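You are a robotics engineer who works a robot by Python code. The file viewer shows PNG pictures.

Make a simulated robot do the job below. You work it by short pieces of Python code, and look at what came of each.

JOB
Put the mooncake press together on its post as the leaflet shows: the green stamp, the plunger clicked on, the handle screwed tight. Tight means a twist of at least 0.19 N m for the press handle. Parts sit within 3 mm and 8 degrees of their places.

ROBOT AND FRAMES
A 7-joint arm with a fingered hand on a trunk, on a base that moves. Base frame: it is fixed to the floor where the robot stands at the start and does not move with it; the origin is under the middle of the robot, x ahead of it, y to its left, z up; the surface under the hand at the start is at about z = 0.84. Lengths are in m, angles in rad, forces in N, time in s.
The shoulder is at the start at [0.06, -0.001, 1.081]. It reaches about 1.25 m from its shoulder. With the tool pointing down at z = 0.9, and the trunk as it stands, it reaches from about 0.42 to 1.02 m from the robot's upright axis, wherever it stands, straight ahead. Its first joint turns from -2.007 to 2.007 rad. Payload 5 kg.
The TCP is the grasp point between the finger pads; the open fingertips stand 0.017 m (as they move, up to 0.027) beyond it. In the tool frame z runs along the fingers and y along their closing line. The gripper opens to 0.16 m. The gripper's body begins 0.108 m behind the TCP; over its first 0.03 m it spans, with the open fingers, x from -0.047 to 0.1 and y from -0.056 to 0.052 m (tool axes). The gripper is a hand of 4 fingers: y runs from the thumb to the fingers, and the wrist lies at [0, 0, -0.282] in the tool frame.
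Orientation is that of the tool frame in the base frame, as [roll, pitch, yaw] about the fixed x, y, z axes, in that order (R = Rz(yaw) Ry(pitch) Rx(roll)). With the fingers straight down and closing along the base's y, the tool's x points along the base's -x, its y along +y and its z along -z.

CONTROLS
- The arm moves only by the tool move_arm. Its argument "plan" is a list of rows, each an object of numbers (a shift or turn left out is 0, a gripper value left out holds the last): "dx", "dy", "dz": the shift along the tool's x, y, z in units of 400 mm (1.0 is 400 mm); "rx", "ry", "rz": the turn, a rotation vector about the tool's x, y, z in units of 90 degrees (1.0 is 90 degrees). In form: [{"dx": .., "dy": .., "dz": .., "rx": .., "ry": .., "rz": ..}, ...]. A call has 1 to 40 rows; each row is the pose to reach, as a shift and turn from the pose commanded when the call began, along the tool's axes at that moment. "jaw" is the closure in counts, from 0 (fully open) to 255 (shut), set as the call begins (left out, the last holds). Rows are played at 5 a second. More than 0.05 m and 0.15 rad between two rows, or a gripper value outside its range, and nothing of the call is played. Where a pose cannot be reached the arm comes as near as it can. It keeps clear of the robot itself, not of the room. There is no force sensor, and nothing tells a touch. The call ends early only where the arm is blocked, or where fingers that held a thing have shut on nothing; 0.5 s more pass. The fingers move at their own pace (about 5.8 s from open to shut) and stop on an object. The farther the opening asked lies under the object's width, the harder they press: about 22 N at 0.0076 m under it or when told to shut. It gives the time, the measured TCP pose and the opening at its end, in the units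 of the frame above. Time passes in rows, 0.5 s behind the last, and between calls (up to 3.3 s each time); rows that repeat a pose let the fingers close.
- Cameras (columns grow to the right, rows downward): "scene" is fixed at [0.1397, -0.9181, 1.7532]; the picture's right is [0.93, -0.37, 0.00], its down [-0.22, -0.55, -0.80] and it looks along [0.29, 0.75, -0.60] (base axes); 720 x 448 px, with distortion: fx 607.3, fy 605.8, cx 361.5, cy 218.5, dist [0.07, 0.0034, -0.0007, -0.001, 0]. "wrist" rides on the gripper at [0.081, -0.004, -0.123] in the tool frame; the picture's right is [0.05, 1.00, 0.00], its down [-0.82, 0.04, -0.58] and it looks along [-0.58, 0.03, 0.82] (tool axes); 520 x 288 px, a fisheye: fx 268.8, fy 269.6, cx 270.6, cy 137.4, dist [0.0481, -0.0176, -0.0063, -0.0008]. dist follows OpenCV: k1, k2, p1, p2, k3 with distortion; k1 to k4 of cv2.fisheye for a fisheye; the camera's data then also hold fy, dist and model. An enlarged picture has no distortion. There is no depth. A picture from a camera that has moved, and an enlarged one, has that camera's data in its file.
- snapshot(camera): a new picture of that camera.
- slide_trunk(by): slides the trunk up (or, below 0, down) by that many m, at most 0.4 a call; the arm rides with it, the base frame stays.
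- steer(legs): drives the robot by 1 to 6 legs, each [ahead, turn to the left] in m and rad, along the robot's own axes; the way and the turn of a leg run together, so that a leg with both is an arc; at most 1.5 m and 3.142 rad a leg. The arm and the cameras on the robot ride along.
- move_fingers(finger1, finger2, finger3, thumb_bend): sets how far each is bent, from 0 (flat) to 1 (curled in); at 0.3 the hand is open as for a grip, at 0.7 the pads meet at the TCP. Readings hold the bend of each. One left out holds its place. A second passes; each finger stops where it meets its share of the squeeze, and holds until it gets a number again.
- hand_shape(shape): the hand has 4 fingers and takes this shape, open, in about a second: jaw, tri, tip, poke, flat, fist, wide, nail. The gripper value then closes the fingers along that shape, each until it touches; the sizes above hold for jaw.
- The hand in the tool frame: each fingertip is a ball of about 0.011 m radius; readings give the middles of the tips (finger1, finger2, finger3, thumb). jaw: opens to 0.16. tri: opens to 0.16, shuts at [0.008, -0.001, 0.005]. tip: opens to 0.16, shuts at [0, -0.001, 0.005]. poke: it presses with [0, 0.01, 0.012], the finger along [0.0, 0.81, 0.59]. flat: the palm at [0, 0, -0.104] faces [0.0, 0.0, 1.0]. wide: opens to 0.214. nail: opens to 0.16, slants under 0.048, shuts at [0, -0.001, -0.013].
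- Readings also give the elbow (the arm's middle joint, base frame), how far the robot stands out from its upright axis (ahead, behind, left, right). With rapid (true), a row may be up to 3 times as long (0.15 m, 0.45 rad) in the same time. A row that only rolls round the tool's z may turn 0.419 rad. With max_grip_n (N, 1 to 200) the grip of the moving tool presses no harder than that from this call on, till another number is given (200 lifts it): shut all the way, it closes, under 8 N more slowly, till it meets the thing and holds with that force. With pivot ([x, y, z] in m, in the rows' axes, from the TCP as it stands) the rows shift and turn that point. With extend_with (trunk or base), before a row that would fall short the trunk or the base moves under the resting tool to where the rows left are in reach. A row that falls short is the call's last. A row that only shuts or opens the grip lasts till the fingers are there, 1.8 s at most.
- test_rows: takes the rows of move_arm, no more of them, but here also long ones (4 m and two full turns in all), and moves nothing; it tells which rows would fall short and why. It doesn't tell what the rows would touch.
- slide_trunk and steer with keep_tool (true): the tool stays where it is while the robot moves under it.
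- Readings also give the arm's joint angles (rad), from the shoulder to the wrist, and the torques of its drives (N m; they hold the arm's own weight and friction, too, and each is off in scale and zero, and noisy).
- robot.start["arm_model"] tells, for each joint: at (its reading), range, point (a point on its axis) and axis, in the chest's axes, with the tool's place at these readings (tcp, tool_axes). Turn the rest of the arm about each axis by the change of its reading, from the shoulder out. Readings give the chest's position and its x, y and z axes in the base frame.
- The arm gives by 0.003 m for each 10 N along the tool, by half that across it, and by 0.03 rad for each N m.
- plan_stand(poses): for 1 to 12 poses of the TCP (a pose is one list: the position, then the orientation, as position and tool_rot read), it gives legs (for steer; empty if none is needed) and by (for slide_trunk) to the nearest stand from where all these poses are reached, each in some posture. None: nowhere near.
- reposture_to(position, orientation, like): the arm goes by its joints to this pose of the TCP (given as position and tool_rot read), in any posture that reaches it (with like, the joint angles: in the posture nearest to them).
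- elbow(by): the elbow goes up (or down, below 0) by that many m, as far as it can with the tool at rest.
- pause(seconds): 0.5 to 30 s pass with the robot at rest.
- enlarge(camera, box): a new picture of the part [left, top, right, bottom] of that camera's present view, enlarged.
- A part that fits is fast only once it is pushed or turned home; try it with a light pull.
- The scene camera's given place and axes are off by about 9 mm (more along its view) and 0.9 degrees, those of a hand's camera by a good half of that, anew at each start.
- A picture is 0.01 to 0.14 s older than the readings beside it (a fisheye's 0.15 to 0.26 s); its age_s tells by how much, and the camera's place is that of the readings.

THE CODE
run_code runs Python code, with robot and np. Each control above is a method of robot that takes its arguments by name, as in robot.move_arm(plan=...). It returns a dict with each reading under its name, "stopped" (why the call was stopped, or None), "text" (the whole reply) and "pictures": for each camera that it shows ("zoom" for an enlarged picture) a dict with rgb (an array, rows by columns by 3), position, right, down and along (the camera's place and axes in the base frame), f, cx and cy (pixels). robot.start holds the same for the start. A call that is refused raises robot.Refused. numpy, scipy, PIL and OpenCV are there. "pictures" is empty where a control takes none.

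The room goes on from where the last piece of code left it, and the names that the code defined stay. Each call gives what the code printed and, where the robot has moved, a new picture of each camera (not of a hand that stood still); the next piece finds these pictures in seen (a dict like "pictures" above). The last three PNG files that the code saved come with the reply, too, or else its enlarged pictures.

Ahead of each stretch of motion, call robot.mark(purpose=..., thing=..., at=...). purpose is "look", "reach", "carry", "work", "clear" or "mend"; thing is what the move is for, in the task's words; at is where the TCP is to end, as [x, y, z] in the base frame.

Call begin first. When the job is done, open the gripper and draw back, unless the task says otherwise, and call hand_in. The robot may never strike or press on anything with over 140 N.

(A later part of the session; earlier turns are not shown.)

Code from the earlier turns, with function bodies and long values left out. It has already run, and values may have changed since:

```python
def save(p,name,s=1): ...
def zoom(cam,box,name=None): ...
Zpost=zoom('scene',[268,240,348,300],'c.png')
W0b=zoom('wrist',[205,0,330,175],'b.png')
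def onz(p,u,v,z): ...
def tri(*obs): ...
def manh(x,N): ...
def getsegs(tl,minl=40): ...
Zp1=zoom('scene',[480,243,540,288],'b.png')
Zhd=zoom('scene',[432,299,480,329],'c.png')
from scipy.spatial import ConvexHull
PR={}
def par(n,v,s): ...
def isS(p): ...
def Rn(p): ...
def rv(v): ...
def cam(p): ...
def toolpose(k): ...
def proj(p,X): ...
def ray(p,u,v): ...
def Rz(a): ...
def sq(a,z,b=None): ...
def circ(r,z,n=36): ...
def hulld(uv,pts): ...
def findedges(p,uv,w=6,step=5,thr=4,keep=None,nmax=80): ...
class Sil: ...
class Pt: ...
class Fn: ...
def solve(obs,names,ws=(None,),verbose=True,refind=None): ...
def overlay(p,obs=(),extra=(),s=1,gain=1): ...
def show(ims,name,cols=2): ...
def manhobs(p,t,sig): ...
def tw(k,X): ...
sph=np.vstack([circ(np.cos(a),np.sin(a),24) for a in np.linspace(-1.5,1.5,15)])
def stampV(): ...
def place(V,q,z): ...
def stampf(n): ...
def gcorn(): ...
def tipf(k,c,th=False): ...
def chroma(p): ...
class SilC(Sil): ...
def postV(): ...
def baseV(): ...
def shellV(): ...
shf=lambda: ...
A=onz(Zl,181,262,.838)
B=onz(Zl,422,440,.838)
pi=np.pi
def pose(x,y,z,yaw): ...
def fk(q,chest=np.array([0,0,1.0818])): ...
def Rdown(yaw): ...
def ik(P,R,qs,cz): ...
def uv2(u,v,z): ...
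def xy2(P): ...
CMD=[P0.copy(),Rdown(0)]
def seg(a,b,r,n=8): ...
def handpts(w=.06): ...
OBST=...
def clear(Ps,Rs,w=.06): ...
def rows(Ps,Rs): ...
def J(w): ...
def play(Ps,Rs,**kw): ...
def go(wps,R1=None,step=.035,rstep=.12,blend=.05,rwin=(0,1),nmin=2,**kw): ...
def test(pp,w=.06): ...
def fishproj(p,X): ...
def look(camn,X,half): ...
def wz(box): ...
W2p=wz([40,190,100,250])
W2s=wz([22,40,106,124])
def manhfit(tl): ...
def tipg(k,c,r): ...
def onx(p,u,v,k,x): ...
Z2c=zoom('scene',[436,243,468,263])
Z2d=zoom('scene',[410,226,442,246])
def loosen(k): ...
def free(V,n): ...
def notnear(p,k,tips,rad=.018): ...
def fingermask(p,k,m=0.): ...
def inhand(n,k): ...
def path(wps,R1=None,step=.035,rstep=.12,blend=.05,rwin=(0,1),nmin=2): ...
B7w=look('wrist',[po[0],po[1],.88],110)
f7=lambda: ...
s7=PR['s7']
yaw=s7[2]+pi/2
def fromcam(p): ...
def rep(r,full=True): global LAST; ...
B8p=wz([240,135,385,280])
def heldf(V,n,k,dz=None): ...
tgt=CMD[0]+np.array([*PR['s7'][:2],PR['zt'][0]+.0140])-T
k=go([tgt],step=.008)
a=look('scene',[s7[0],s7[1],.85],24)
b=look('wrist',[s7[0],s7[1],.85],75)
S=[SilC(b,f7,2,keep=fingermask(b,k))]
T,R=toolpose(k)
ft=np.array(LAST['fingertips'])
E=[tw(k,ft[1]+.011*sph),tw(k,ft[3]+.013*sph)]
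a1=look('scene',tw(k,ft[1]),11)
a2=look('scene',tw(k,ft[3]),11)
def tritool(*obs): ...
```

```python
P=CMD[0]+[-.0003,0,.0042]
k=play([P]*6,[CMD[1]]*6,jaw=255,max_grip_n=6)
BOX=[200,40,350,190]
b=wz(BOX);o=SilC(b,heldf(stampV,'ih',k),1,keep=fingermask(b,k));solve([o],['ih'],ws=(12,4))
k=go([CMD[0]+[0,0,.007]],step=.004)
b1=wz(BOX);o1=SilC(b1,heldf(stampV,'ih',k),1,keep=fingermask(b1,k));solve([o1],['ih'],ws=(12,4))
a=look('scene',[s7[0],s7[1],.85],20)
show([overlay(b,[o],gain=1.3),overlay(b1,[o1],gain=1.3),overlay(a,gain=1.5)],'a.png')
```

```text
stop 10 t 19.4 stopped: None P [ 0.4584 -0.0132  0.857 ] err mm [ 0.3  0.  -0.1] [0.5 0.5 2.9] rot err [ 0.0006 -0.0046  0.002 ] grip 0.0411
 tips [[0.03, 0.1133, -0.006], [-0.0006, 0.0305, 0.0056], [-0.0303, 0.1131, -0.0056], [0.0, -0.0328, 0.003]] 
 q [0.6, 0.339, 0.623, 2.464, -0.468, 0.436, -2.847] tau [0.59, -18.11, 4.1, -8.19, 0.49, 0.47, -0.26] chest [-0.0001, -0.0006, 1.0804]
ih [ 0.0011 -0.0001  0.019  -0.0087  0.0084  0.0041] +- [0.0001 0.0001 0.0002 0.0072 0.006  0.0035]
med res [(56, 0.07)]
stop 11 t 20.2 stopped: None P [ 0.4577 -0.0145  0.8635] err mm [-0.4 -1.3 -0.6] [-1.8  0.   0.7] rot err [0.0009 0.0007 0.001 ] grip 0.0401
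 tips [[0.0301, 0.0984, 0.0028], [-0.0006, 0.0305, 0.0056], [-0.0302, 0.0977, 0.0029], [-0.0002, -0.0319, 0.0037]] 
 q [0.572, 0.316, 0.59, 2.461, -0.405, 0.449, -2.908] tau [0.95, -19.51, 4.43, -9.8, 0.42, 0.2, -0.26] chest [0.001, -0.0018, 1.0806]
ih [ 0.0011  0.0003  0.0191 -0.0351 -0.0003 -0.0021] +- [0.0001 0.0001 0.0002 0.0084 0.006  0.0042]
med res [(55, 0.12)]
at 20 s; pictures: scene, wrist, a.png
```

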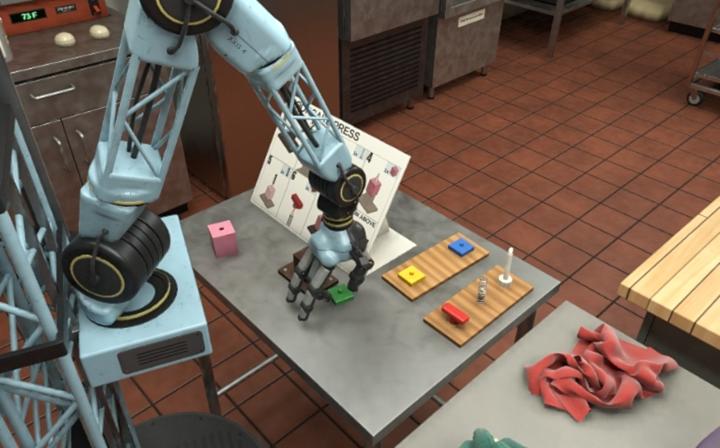

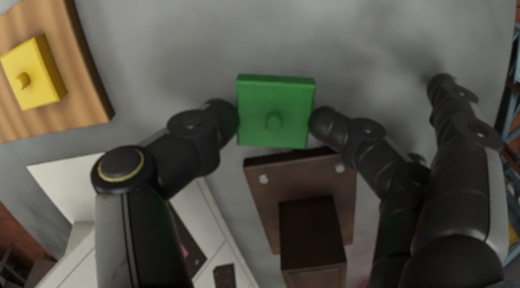

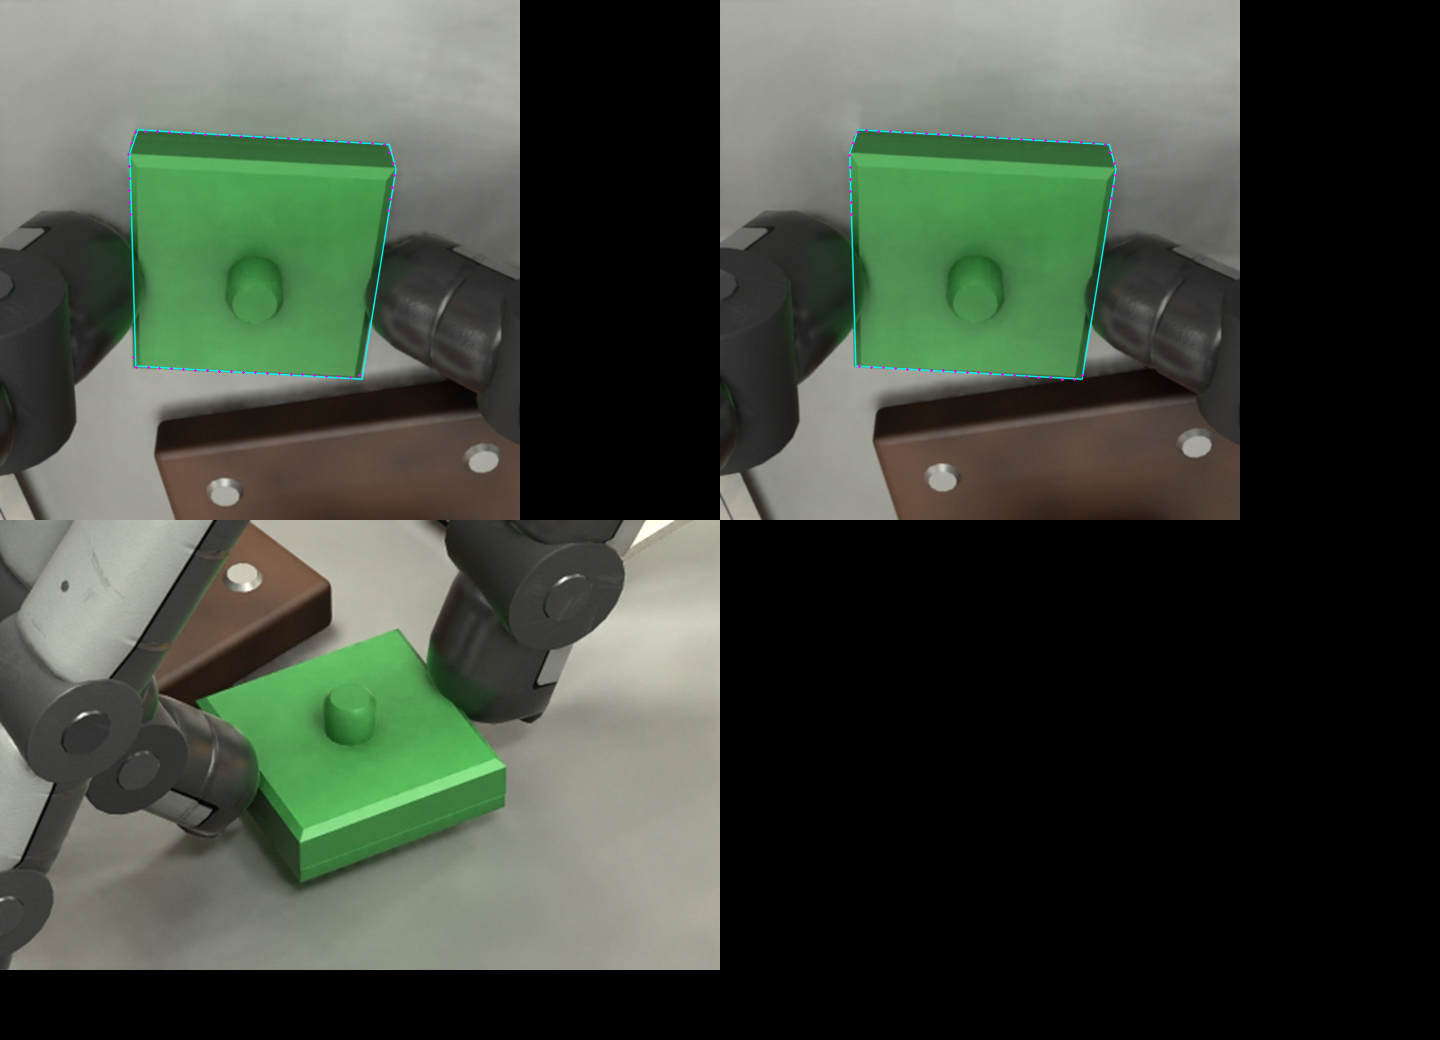

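```python
po=PR['post'];s7=PR['s7']
k=go([CMD[0]+[0,0,.04]],Rdown(yaw-.5),step=.01,rstep=.1)
b2=wz(BOX);o2=SilC(b2,heldf(stampV,'ih',k),1,keep=fingermask(b2,k));solve([o2],['ih'],ws=(12,4))
a=look('scene',CMD[0]-[0,0,.01],20)
show([overlay(b2,[o2],gain=1.3),overlay(a,gain=1.5)],'a.png')
```

```text
stop 12 t 22.3 stopped: None P [ 0.4572 -0.0137  0.9041] err mm [-0.9 -0.5  0. ] [-1.1  0.   1.4] rot err [ 0.0028 -0.0039  0.004 ] grip 0.0401
 tips [[0.0301, 0.0965, 0.0049], [-0.0006, 0.0305, 0.0056], [-0.0296, 0.0957, 0.005], [-0.0002, -0.0319, 0.0037]] 
 q [0.555, 0.204, 0.559, 2.445, -0.213, 0.527, -2.594] tau [0.77, -16.95, 3.1, -11.17, 0.32, 0.15, -0.28] chest [0.0009, -0.0017, 1.0806]
ih [ 0.0009  0.0002  0.0195 -0.0269 -0.0003  0.0011] +- [0.0001 0.0001 0.0002 0.0084 0.0061 0.0042]
med res [(55, 0.18)]
at 22 s; pictures: scene, wrist, a.png
```

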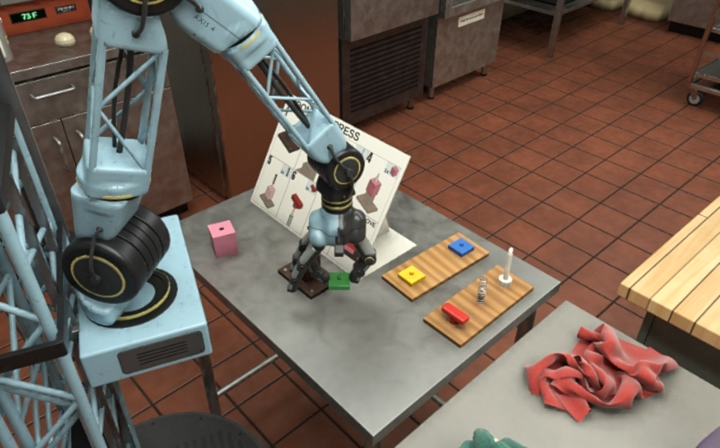

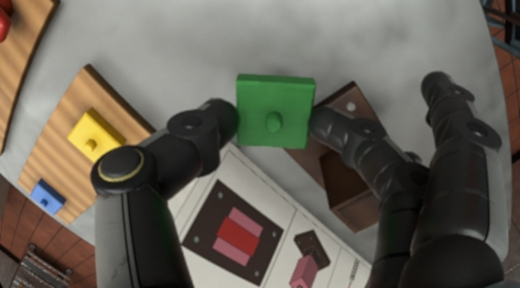

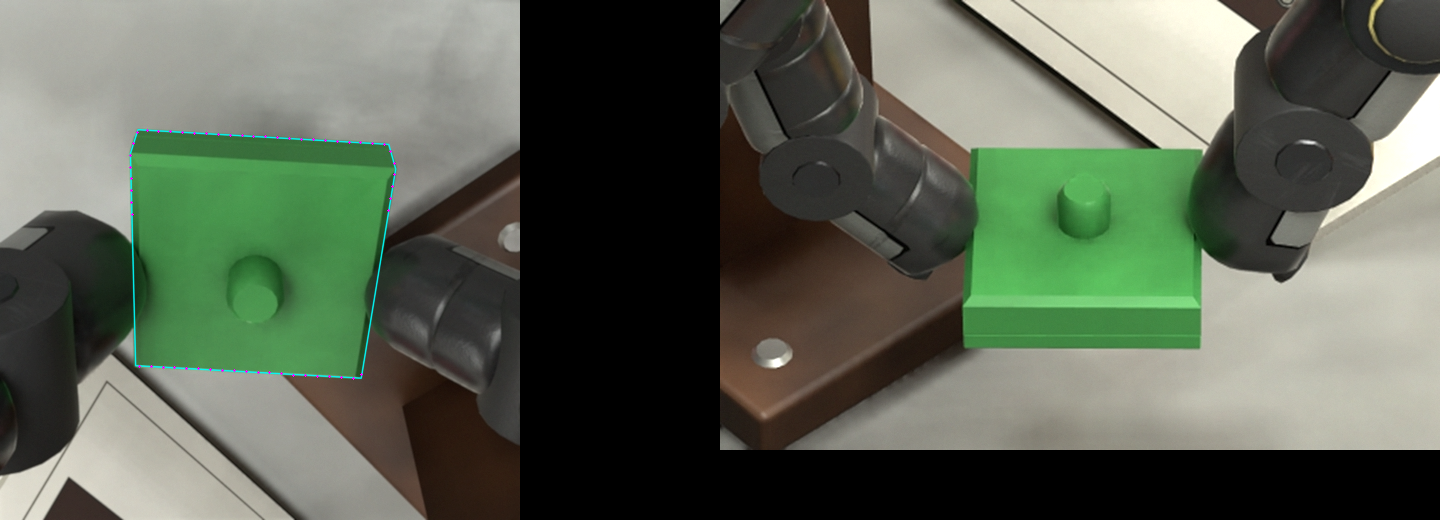

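```python
robot.mark(purpose='carry',thing='green stamp',at=[po[0],po[1],.928])
R1=Rdown(po[2]-.002);off=R1@[PR['ih'][0],PR['ih'][1],0]
tg=np.array([po[0],po[1],.938])-off+[.0005,0,0]
pp=path([CMD[0]*[1,1,0]+[0,0,.95],tg*[1,1,0]+[0,0,.95],tg],R1,step=.018,rstep=.12,blend=.022,rwin=(.12,.93))
print(len(pp[0]),clear(*pp,.04))
k=play(*pp)
def measure_stamp(k,z):
    global A,B,B2,S
    A=look('scene',[po[0],po[1],.912],24);B=wz(BOX);B2=look('wrist',[po[0],po[1],.87],105)
    par('hS',[po[0],po[1],z,0,0,po[2]],[.003]*3+[.05]*3)
    mk=lambda p:(lambda q,n,f=fingermask(p,k),E=ConvexHull(proj(p,free(stampV()*1.12,'hS'))).equations: f(q,n) and (E[:,:2]@q+E[:,2]).max()>0)
    S=[SilC(p,lambda:free(stampV(),'hS'),1.5,keep=fingermask(p,k)) for p in (A,B)]+[Sil(B2,baseR,1.5,keep=mk(B2))]
    solve(S,['hS','n%d'%k],ws=(12,6,3));inhand('hS',k)
    print('stamp - post mm',np.round((PR['hS'][:3]-[po[0],po[1],PR['zt'][0]+PR['pd'][2]])*1000,2),'yaw deg',np.degrees(PR['hS'][5]-po[2]),'tool-cmd',toolpose(k)[0]-CMD[0])
    show([overlay(p,S,extra=[postV()],gain=1.4) for p in (A,B,B2)],'a.png')
par('br',[.0398,.0599,.0119,.0008],[.001,.001,.001,.0005])
def baseR():
    a,b,h,c=PR['br'];return place(np.vstack([sq(a-c,0,b-c),sq(a,c,b-c),sq(a-c,c,b),sq(a,h-c,b-c),sq(a-c,h-c,b),sq(a-c,h,b-c)]),PR['post'],PR['zt'][0])
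SB=[Sil(B7w,baseR,1.5,keep=lambda q,n:not(q[1]>200 and 165<q[0]<300)),Sil(Zpost,baseR,2,keep=lambda q,n:not(q[1]<230 and 240<q[0]<465)),Sil(B8p,baseR,1.5,keep=lambda q,n:q[1]<300 and (q[0]<320 or q[1]>150))]
solve(SB,['br'],ws=(5,3))
measure_stamp(k,.919)
```

```text
13 {'leaflet': np.float64(0.057), 'plunger': np.float64(0.283), 'spring': np.float64(0.22), 'handle': np.float64(0.16), 'post': np.float64(0.006)}
stop 13 t 25.1 stopped: None P [0.4144 0.0713 0.9371] err mm [-0.7 -2.2 -0.9] [-1.7 -0.9  0.4] rot err [ 0.0067 -0.0017  0.0039] grip 0.04
 tips [[0.0301, 0.0965, 0.0049], [-0.0006, 0.0305, 0.0056], [-0.0296, 0.0957, 0.005], [-0.0002, -0.0319, 0.0037]] 
 q [0.396, 0.059, 0.611, 2.499, -0.054, 0.592, -1.679] tau [0.82, -12.2, 2.01, -11.7, 0.53, 0.07, -0.25] chest [0.0009, -0.0017, 1.0806]
br [0.0398 0.0599 0.0116 0.001 ] +- [0.0001 0.0001 0.0002 0.0002]
med res [(67, 0.11), (60, 0.12), (40, 0.33)]
hS [ 0.4131  0.0725  0.9179  0.0194 -0.002   0.3612] +- [0.0001 0.0002 0.0002 0.0057 0.0064 0.0039]
n13 [ 0.0007  0.0003 -0.001   0.0012 -0.0002  0.0004] +- [0.0001 0.0002 0.0002 0.0014 0.0012 0.0013]
med res [(41, 0.3), (55, 0.2), (55, 0.19)]
in hand [0.0012 0.     0.0195] tilt deg [ 1.1087 -0.1154] yaw 0.361225524571295
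stamp - post mm [-0.62 -0.83  8.93] yaw deg -0.25787031502083074 tool-cmd [-0.001  -0.0006 -0.0006]
at 25 s; pictures: scene, wrist, a.png
```

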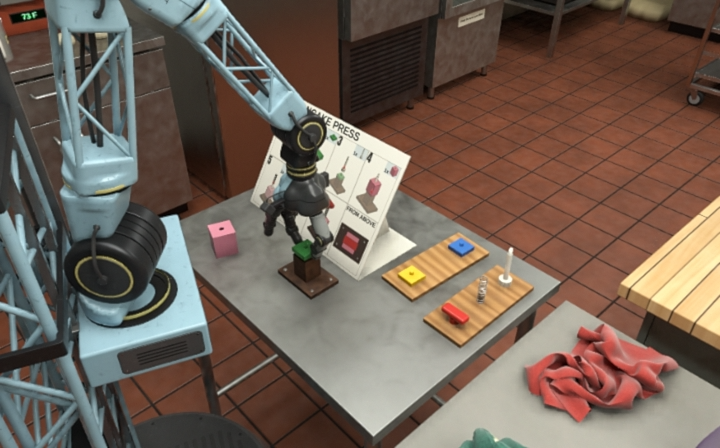

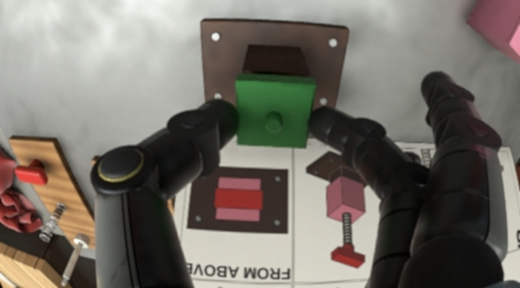

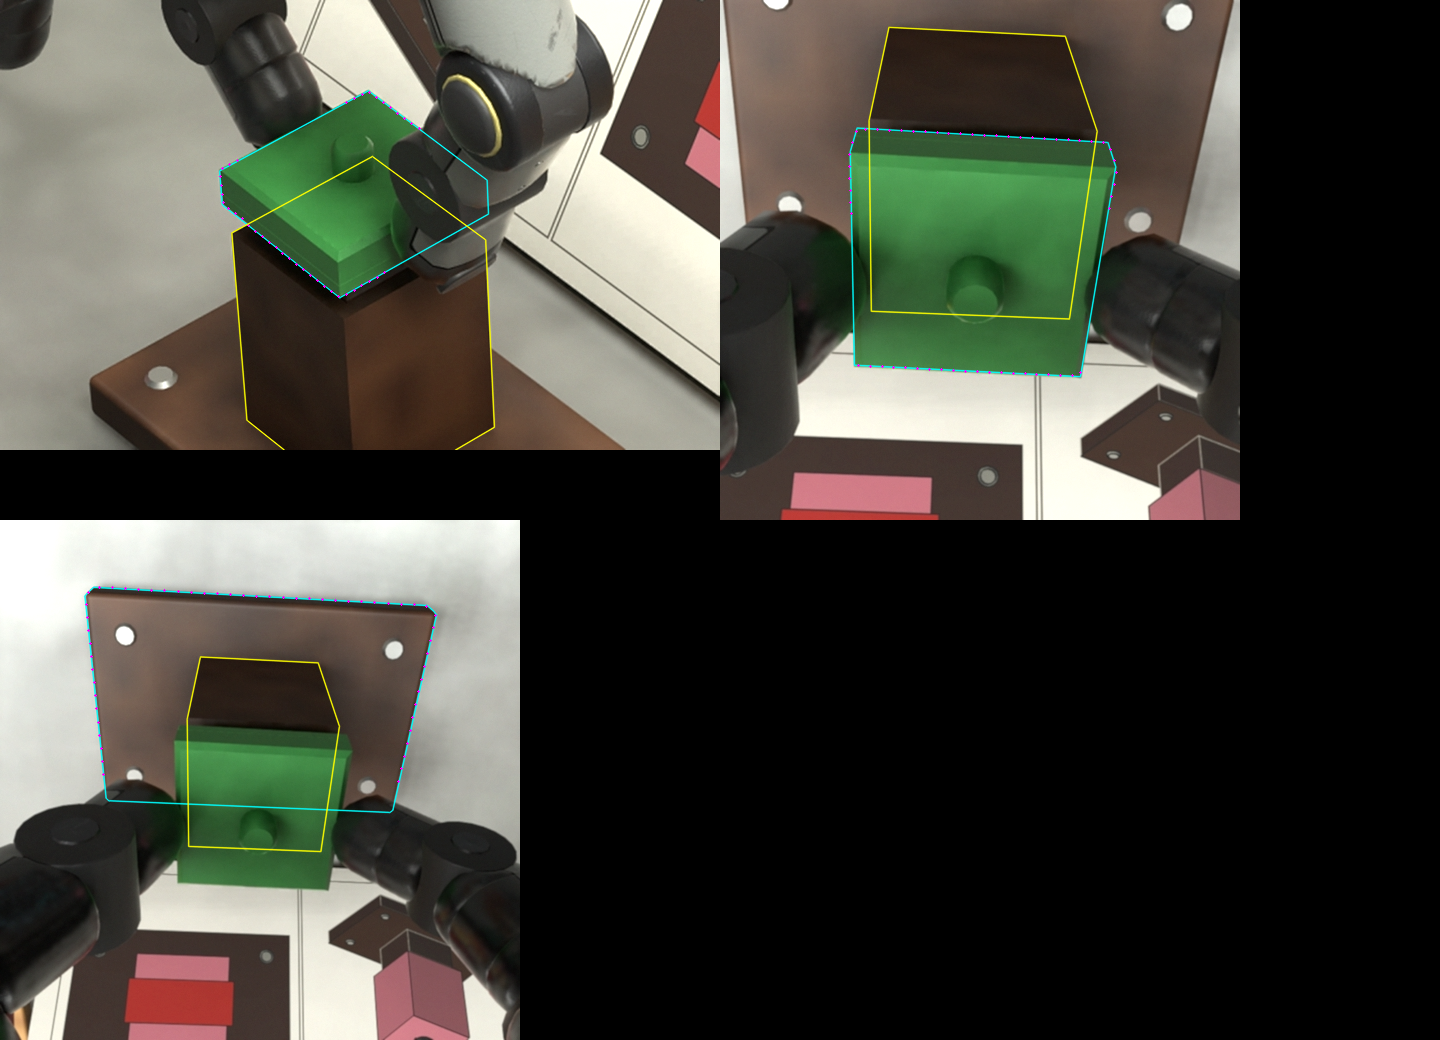

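```python
d=np.array([.0006,.0008,0])
k=go([CMD[0]+d+[0,0,-.004],CMD[0]+d+[0,0,-.0099]],Rz(.004)@CMD[1],step=.003,blend=.002)
measure_stamp(k,.9095)
```

```text
stop 14 t 26.6 stopped: None P [0.4157 0.0734 0.929 ] err mm [-0.  -0.9  0.9] [-1.6 -1.2  0.5] rot err [ 0.0048 -0.0024 -0.0001] grip 0.0401
 tips [[0.0301, 0.0965, 0.0049], [-0.0006, 0.0305, 0.0056], [-0.0296, 0.0957, 0.005], [-0.0002, -0.0319, 0.0037]] 
 q [0.386, 0.084, 0.607, 2.505, -0.084, 0.565, -1.648] tau [0.29, -12.44, 1.83, -10.95, 0.52, 0.09, -0.25] chest [0.001, -0.0018, 1.0807]
hS [0.4136 0.0732 0.9091 0.0043 0.0021 0.3611] +- [0.0001 0.0002 0.0002 0.0056 0.0061 0.0039]
n14 [ 0.0006  0.0004 -0.0003  0.0009  0.      0.0004] +- [0.0001 0.0002 0.0002 0.0014 0.0012 0.0013]
med res [(41, 0.13), (55, 0.1), (53, 0.14)]
in hand [0.0013 0.     0.0192] tilt deg [0.2458 0.1216] yaw 0.3611288665095964
stamp - post mm [-0.12 -0.18  0.12] yaw deg -0.2634084140120735 tool-cmd [-0.001  -0.0007  0.0002]
at 27 s; pictures: scene, wrist, a.png
```

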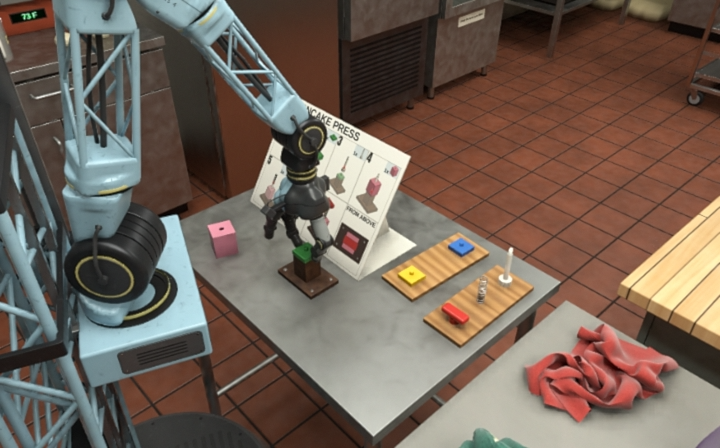

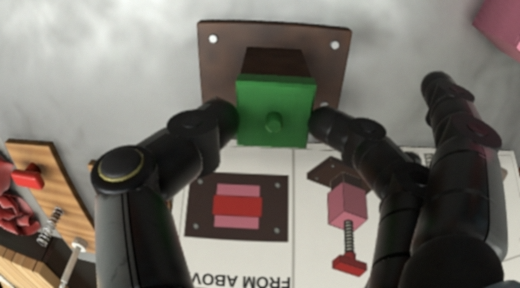

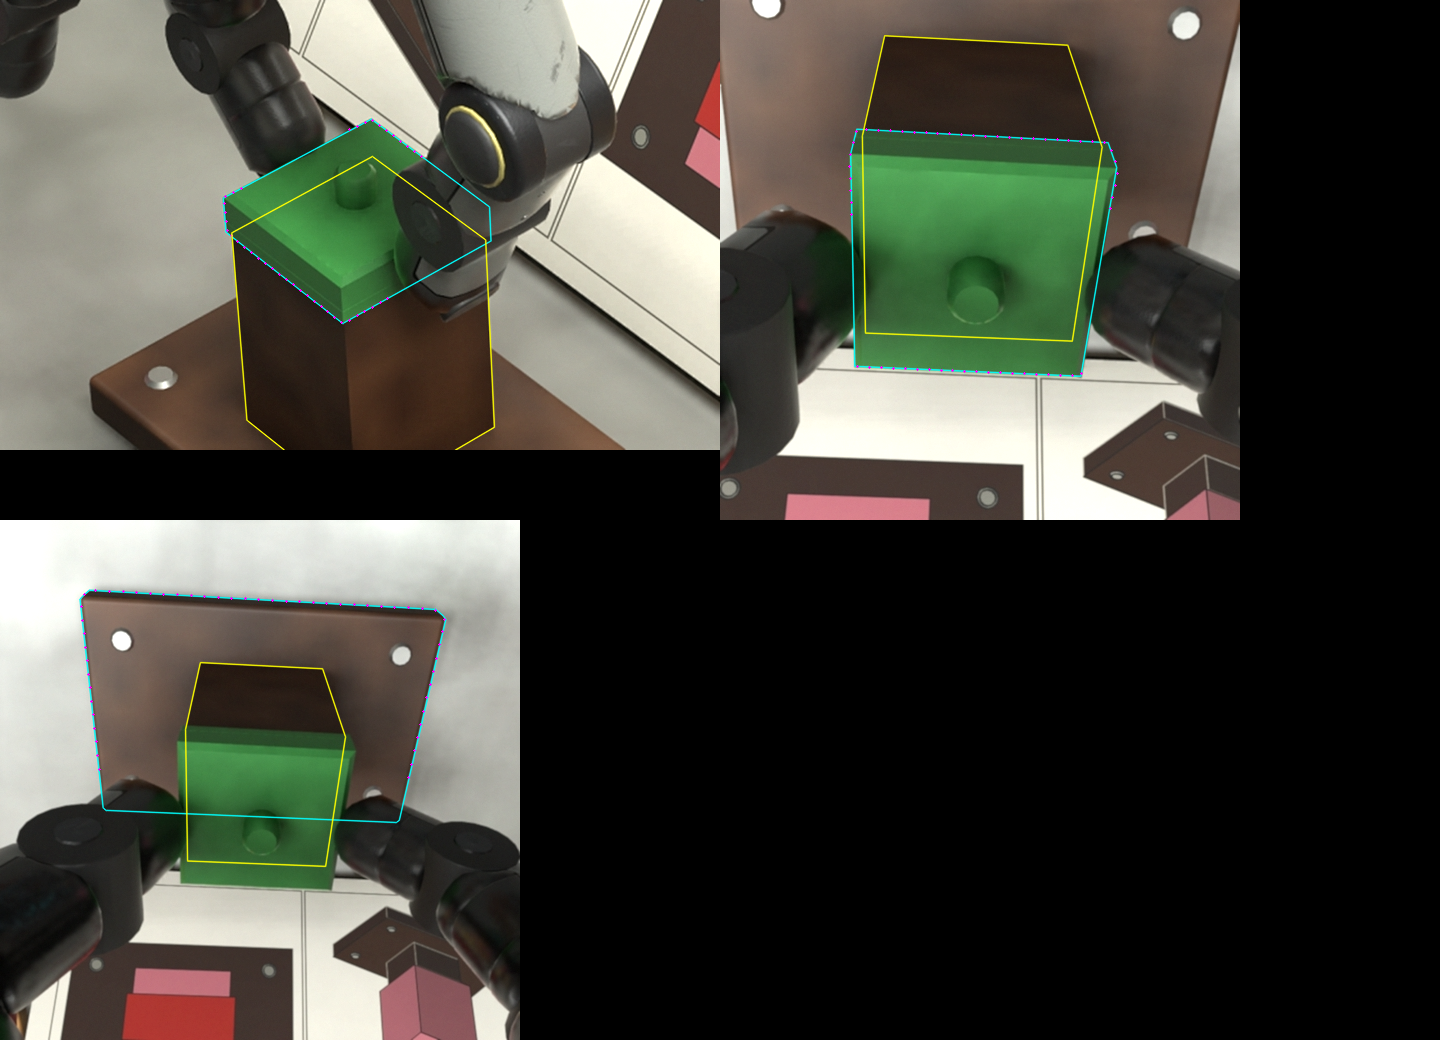

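```python
par('pl',[*PR['p_pt'][:2],0],[.005,.005,1e-6]);par('pld',[.015,.014,.0055,.085,.0042,.003,.0976],[.002,.003,.001,.004,.001,.001,.003])
def plB(): d=PR['pld'];return np.vstack([circ(d[0],0),circ(d[0],d[1])])
def plR(): d=PR['pld'];return np.vstack([circ(d[2],d[1]),circ(d[2],d[3])])
def plT(): d=PR['pld'];return circ(d[5],d[6])
def plTh(): d=PR['pld'];return np.vstack([circ(d[4],d[3]),circ(d[4],d[6]-.002),circ(d[5],d[6])])
def plBt(): d=PR['pld'];return circ(d[0],d[1])
def plRt(): d=PR['pld'];return circ(d[2],d[3])
onb=lambda V,n:(lambda:place(V(),PR[n],PR['zb'][0]))
SP=[Sil(Zp1,onb(plB,'pl'),1.5,keep=lambda q,n:not(q[1]<340 and 285<q[0]<360)),Sil(Zp1,onb(plR,'pl'),1.5,keep=lambda q,n:abs(n[0])>.95),Sil(Zp1,onb(plT,'pl'),1.5,keep=lambda q,n:n[1]<-.3),
    Sil(Zp1,onb(plRt,'pl'),2,keep=lambda q,n:n[1]>.3),Sil(Zp1,onb(plBt,'pl'),2,keep=lambda q,n:n[1]>.3),
    SilC(W0b,onb(plB,'pl'),1.5,keep=lambda q,n:n[1]<.6),Pt(W2p,lambda:onb(plT,'pl')().mean(0),(270,287),3),Pt(Zp1,lambda:onb(plT,'pl')().mean(0),(372.5,55.5),1)]
solve(SP,['pl','pld'],ws=(8,5,3))
Zsp=zoom('scene',[452,272,512,309])
par('sp',[.729,-.144,0],[.005,.005,1e-6]);par('spd',[.0095,.065],[.002,.006])
def spV(): r,h=PR['spd'];return np.vstack([circ(r,0),circ(r,h)])
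print('spring top',tri((Zp1,102,359),(W0b,257,319),(W2s,177,340)))
par('hd',[.652,-.174,-.1+pi/2+.366],[.006,.006,.2]);par('hdd',[.031,.011,.018,.032,.004,.011],[.004,.002,.004,.004,.001,.002])
sph2=np.vstack([circ(np.cos(a),np.sin(a),16) for a in np.linspace(-pi/2,pi/2,9)])
def barV():
    a,b,z0,z1,r,_=PR['hdd'];c=np.array([0,0,(z0+z1)/2]);h=np.array([a-r,b-r,(z1-z0)/2-r])
    return np.vstack([c+h*s+r*sph2[(sph2*s>-1e-6).all(1)] for s in np.array([[i,j,l] for i in(-1,1) for j in(-1,1) for l in(-1,1)])])
def hubV(): d=PR['hdd'];return np.vstack([circ(d[5],0),circ(d[5],d[2])])
print('handle',tri((Zhd,352,190),(W0b,203,133)))
show([overlay(p,SP,extra=[onb(spV,'sp')(),onb(barV,'hd')(),onb(hubV,'hd')()]) for p in (Zp1,W0b,Zsp,Zhd)],'a.png')
```

```text
pl [ 0.8057 -0.1145  0.    ] +- [0.0001 0.0001 0.    ]
pld [0.014  0.0137 0.0054 0.0857 0.0042 0.0031 0.0975] +- [0.     0.0001 0.     0.0002 0.001  0.0002 0.0002]
med res [(63, 0.3), (63, 0.25), (7, 0.04), (11, 0.43), (31, 0.09), (21, 0.55), (2, 0.22), (2, 0.32)]
spring top (array([ 0.7262, -0.1453,  0.916 ]), [0.0003, 0.0005, 0.0003])
handle (array([ 0.6462, -0.1757,  0.8797]), [0.0007, 0.0007])
at 27 s; pictures: a.png
```

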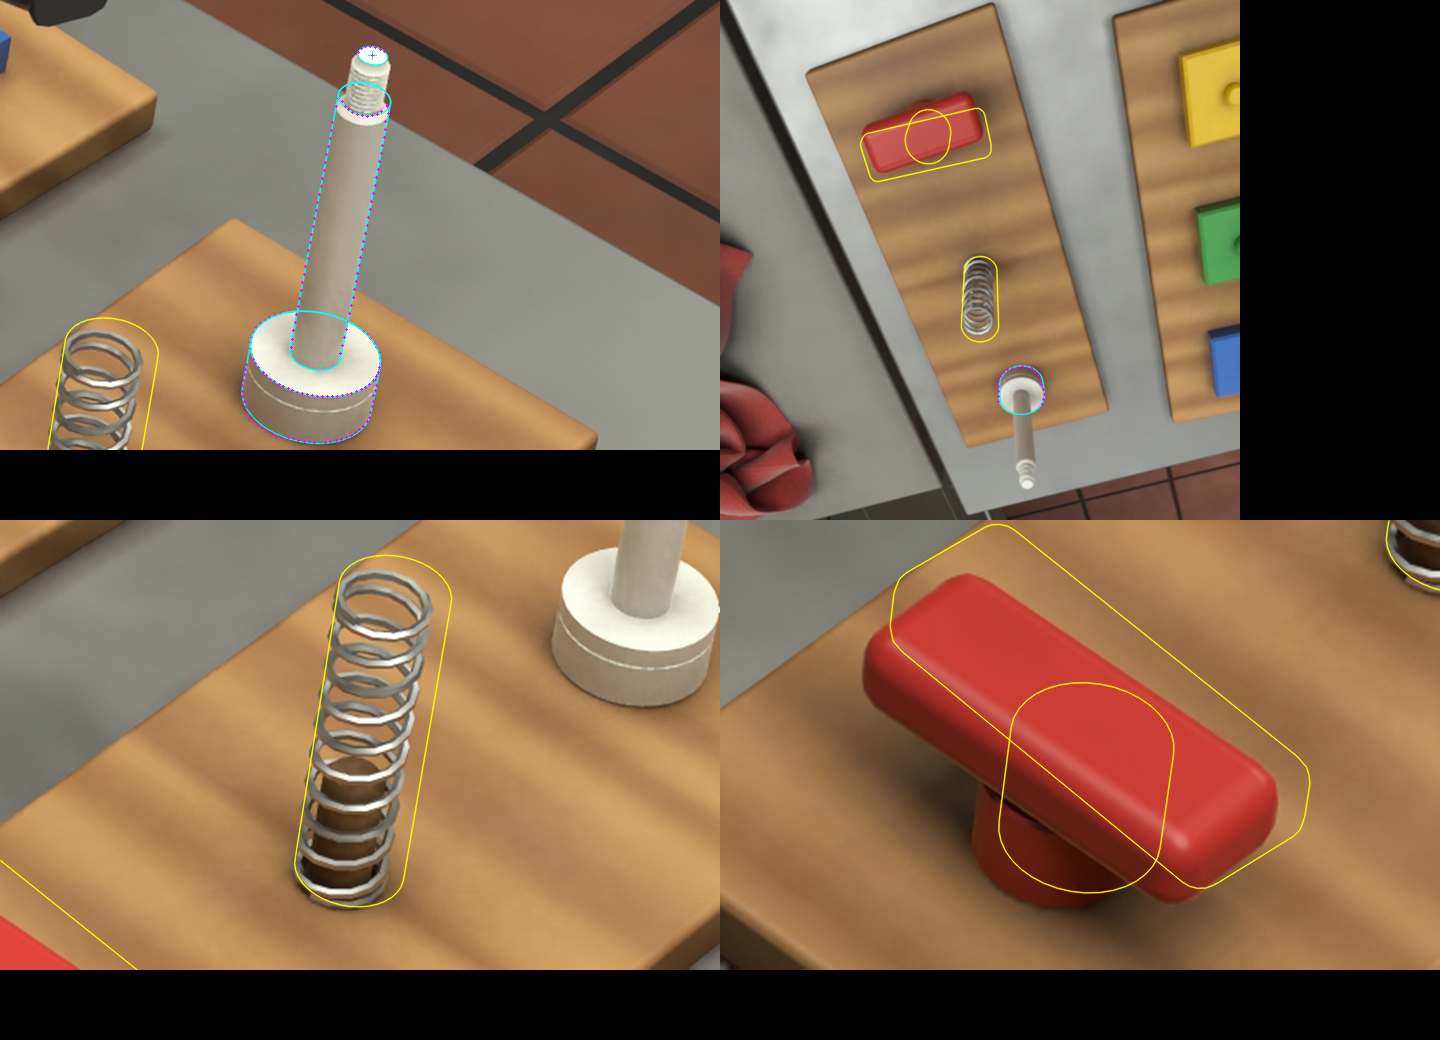

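```python
PR['pld'][3]=.0836;PR['sp'][:2]=[.7265,-.1451];PR['spd'][:]=[.0081,.0645]
pl=PR['pl'];OBST['plunger']=seg([pl[0],pl[1],.85],[pl[0],pl[1],.945],.006);OBST['spring']=seg([.7265,-.145,.85],[.7265,-.145,.912],.01);OBST['handle']=seg([.638,-.152,.87],[.654,-.2,.87],.014)
robot.mark(purpose='clear',thing='green stamp',at=[float(a) for a in CMD[0]])
k=play([CMD[0]],[CMD[1]],jaw=J(.056))
assert LAST['grip_width']>.052
robot.mark(purpose='reach',thing='plunger',at=[pl[0],pl[1],.886])
pp=path([CMD[0]+[0,0,.06],uv2(.45,-.36,1.0),[pl[0],pl[1],1.005],[pl[0]+.0007,pl[1]+.0005,.915]],Rdown(.365),blend=.09,step=.045)
print(len(pp[0]),clear(*pp,.056));assert clear(*pp,.056)['leaflet']>.025
k=play(*pp)
A=look('scene',[po[0],po[1],.912],24);par('hS',[po[0],po[1],.909,0,0,po[2]],[.003,.003,.0001,.002,.002,.05])
S=[SilC(A,lambda:free(stampV(),'hS'),1.5)];solve(S,['hS'],ws=(6,3));print(PR['hS'][:2]-po[:2])
Bp=look('wrist',[pl[0],pl[1],.895],90);Bs=look('wrist',[.7265,-.145,.89],45)
show([overlay(A,S,gain=1.3),overlay(Bp,extra=[onb(f,'pl')() for f in (plB,plR,plTh)]),overlay(Bs,extra=[onb(spV,'sp')()])],'a.png')
```

```text
stop 15 t 28.2 stopped: None P [0.4157 0.0735 0.9285] err mm [-0.  -0.8  0.4] [-1.7 -1.1  0. ] rot err [ 0.0067 -0.0017 -0.0001] grip 0.0551
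 tips [[0.0289, 0.1229, -0.014], [-0.0008, 0.0383, 0.0057], [-0.0292, 0.124, -0.0158], [0.0001, -0.0395, 0.0039]] 
 q [0.386, 0.086, 0.607, 2.506, -0.084, 0.565, -1.648] tau [0.62, -12.64, 1.88, -11.35, 0.38, 0.14, -0.24] chest [0.001, -0.0017, 1.0806]
18 {'leaflet': np.float64(0.073), 'plunger': np.float64(0.02), 'spring': np.float64(0.06), 'handle': np.float64(0.091), 'post': np.float64(0.011)}
stop 16 t 32.3 stopped: None P [ 0.8067 -0.1169  0.9147] err mm [ 0.3 -2.9 -0.3] [-0.3 -1.6 -0. ] rot err [0.0011 0.0015 0.0026] grip 0.0551
 tips [[0.0297, 0.1254, -0.015], [-0.0008, 0.0383, 0.0057], [-0.0299, 0.1257, -0.0146], [0.0001, -0.0395, 0.0039]] 
 q [0.34, 0.724, 0.286, 1.492, -0.23, 0.96, -1.927] tau [1.01, -43.69, 5.55, -14.87, 0.53, 0.14, -0.28] chest [0.0011, -0.0019, 1.0807]
hS [ 0.4136  0.0736  0.909   0.0019 -0.      0.3616] +- [0.0001 0.0001 0.0001 0.0018 0.0019 0.0045]
med res [(80, 0.32)]
[-0.0001  0.0002]
at 32 s; pictures: scene, wrist, a.png
```

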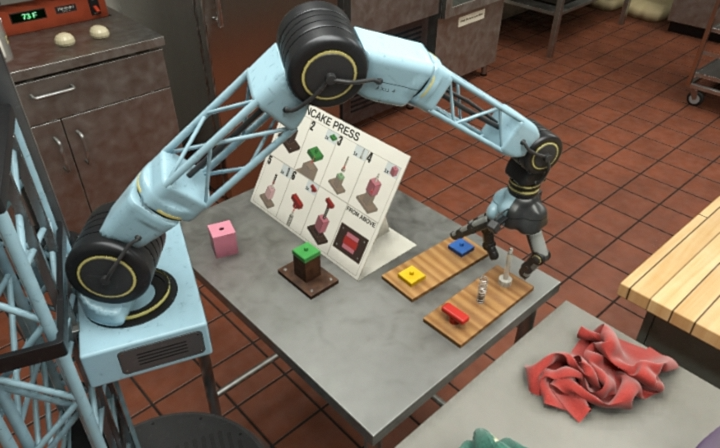

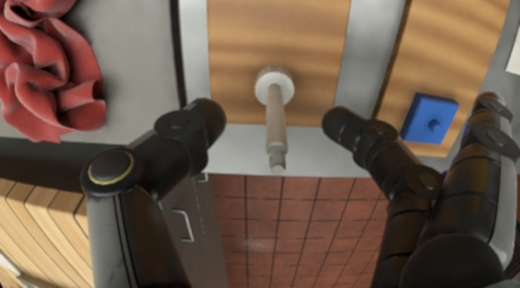

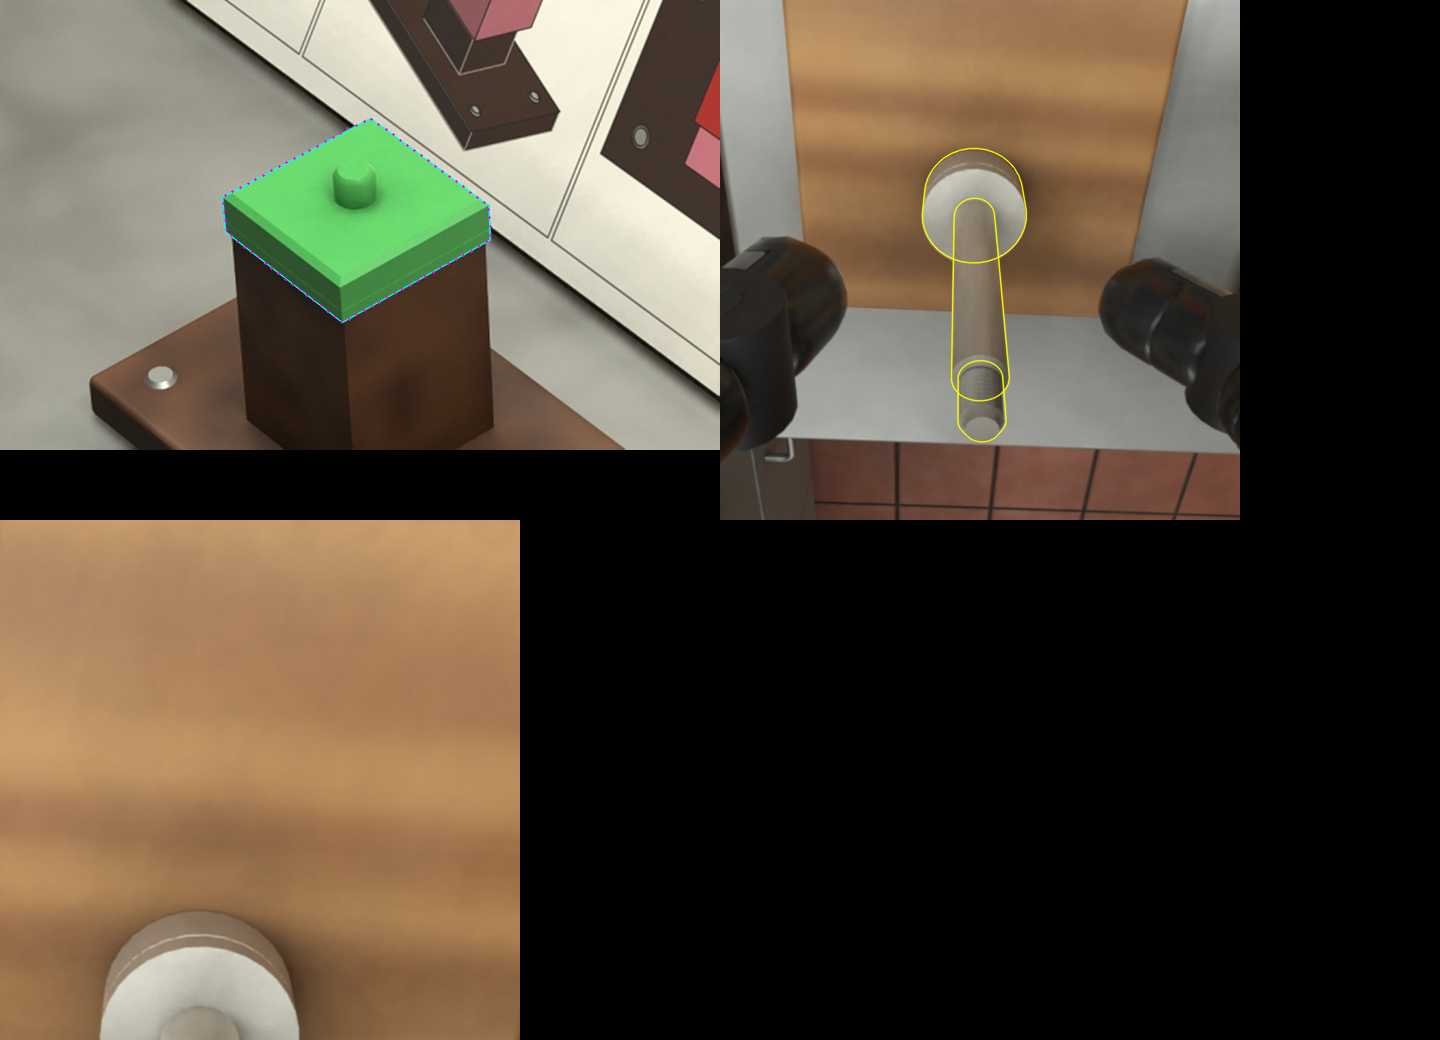

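```python
Bb=wz([395,85,465,155])
S=[SilC(Bp,onb(plB,'pl'),1.5,keep=lambda q,n:n[1]<.8),SilC(Bb,stampf('b'),3,keep=lambda q,n:n[0]<.3),Sil(Bp,onb(plR,'pl'),1.5,keep=lambda q,n:abs(n[0])>.95 and q[1]<370)]
solve(S,['n%d'%k],ws=(8,4))
T,R=toolpose(k);print(R.T@([pl[0],pl[1],.886]-T),T-CMD[0])
tgt=CMD[0]+np.array([pl[0],pl[1],.8865])-T
k=go([tgt],step=.006,jaw=J(.018))
def plview(k):
    global A,B
    A=look('scene',CMD[0]+[0,0,.01],27);B=wz([185,70,365,250])
plview(k);ft=np.array(LAST['fingertips']);E=[tw(k,ft[1]+.011*sph),tw(k,ft[3]+.013*sph)]
show([overlay(p,extra=[onb(f,'pl')() for f in (plB,plR,plTh)]+E,gain=1.3) for p in (A,B)],'a.png')
```

```text
n16 [-0.0007 -0.0003  0.0005  0.0018  0.0006  0.0001] +- [0.0001 0.0001 0.0002 0.0011 0.0014 0.0008]
med res [(55, 0.25), (57, 0.05), (52, 0.3)]
[-0.0009  0.0011  0.0295] [-0.0011 -0.0018  0.0005]
stop 17 t 34.5 stopped: None P [ 0.8059 -0.1134  0.8863] err mm [-0.8 -0.7  0.3] [-1.6 -1.7  1.8] rot err [0.0011 0.0015 0.0026] grip 0.0186
 tips [[0.0293, 0.1226, -0.0129], [0.0003, 0.0164, 0.0052], [-0.0294, 0.12, -0.0112], [0.0003, -0.0204, 0.0042]] 
 q [0.335, 0.754, 0.279, 1.506, -0.241, 0.915, -1.916] tau [0.64, -44.37, 5.43, -14.3, 0.45, 0.1, -0.25] chest [0.0011, -0.0019, 1.0807]
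at 34 s; pictures: scene, wrist, a.png
```

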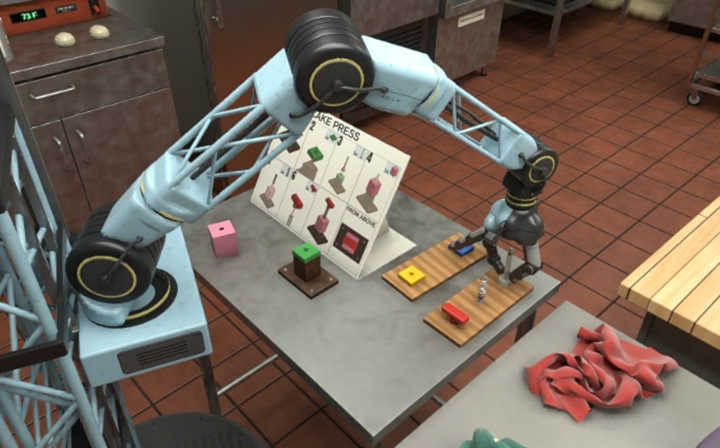

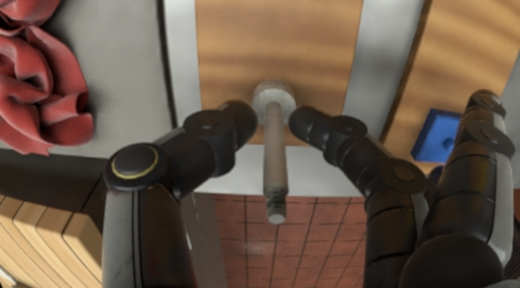

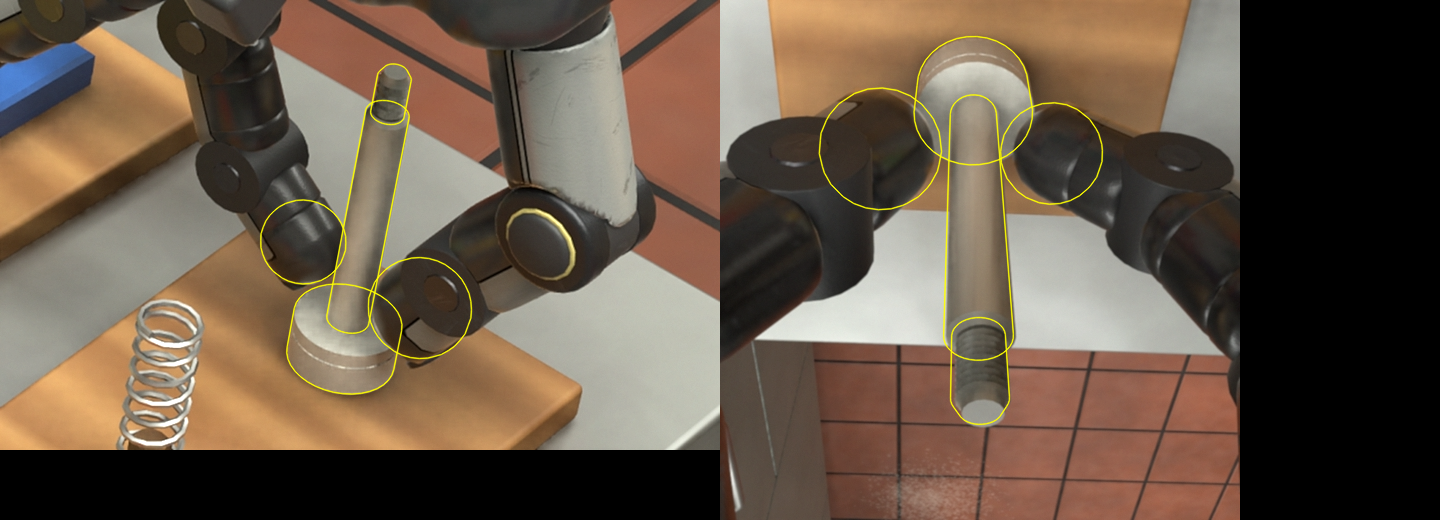

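```python
k=play([CMD[0]]*2,[CMD[1]]*2,jaw=255,max_grip_n=15)
assert .005<LAST['grip_width']<.013
robot.mark(purpose='carry',thing='plunger',at=[po[0],po[1],.965])
k=go([CMD[0]+[0,0,.02]],step=.007)
plview(k)
par('hP',[pl[0],pl[1],.872,0,0,0],[.003]*3+[.08,.08,1e-6])
def plobs(A,B,k):
    S=[]
    for p in (A,B):
        fm=fingermask(p,k,-.002);Er=ConvexHull(proj(p,free(plR()*[1.5,1.5,1],'hP'))).equations;ax=np.diff(proj(p,free(np.array([[0,0,0],[0,0,.1]]),'hP')),axis=0)[0];ax/=np.linalg.norm(ax)
        Eb=ConvexHull(proj(p,free(plB()*1.1,'hP'))).equations
        S+=[SilC(p,lambda:free(plB(),'hP'),1.5,keep=lambda q,n,fm=fm,E=Er:fm(q,n) and (E[:,:2]@q+E[:,2]).max()>0),
            SilC(p,lambda:free(plR(),'hP'),1.5,keep=lambda q,n,fm=fm,ax=ax,E=Eb:fm(q,n) and abs(n@ax)<.15 and (E[:,:2]@q+E[:,2]).max()>0),
            SilC(p,lambda:free(plTh(),'hP'),2,keep=lambda q,n,fm=fm,ax=ax:fm(q,n) and n@ax>.3)]
    return S
S=plobs(A,B,k);solve(S,['hP','n%d'%k],ws=(14,8,4));inhand('hP',k)
show([overlay(p,S,gain=1.3) for p in (A,B)],'a.png')
```

```text
stop 18 t 36.0 stopped: None P [ 0.8058 -0.1132  0.8862] err mm [-0.9 -0.5  0.2] [-1.6 -1.5  1.6] rot err [0.0011 0.0015 0.0026] grip 0.0062
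 tips [[0.0299, 0.1066, -0.0012], [0.0004, 0.0128, 0.0064], [-0.0302, 0.1075, -0.0022], [0.0003, -0.0157, 0.004]] 
 q [0.335, 0.754, 0.281, 1.506, -0.241, 0.915, -1.916] tau [0.93, -44.13, 5.12, -14.74, 0.27, 0.09, -0.2] chest [0.0011, -0.0019, 1.0807]
stop 19 t 37.4 stopped: None P [ 0.8066 -0.1139  0.9075] err mm [-0.1 -1.2  1.5] [-0.5 -1.9  1.3] rot err [0.0011 0.0015 0.0026] grip 0.0062
 tips [[0.0299, 0.097, 0.0043], [0.0004, 0.0128, 0.0064], [-0.0306, 0.0947, 0.0045], [0.0003, -0.0157, 0.004]] 
 q [0.339, 0.731, 0.286, 1.501, -0.236, 0.942, -1.922] tau [0.71, -43.0, 5.36, -14.83, 0.5, 0.21, -0.21] chest [0.0011, -0.0019, 1.0807]
hP [ 0.806  -0.1152  0.8719 -0.047  -0.0142  0.    ] +- [0.0004 0.0005 0.0005 0.0028 0.0029 0.    ]
n19 [-0.0013  0.0002 -0.0009  0.     -0.0005  0.    ] +- [0.0003 0.0004 0.0004 0.0014 0.0014 0.0015]
med res [(41, 0.14), (31, 0.15), (9, 0.2), (30, 0.06), (35, 0.28), (16, 0.33)]
in hand [-0.0005 -0.0012  0.0346] tilt deg [-2.6935 -0.8161] yaw 1.6104388056884529e-12
at 37 s; pictures: scene, wrist, a.png
```

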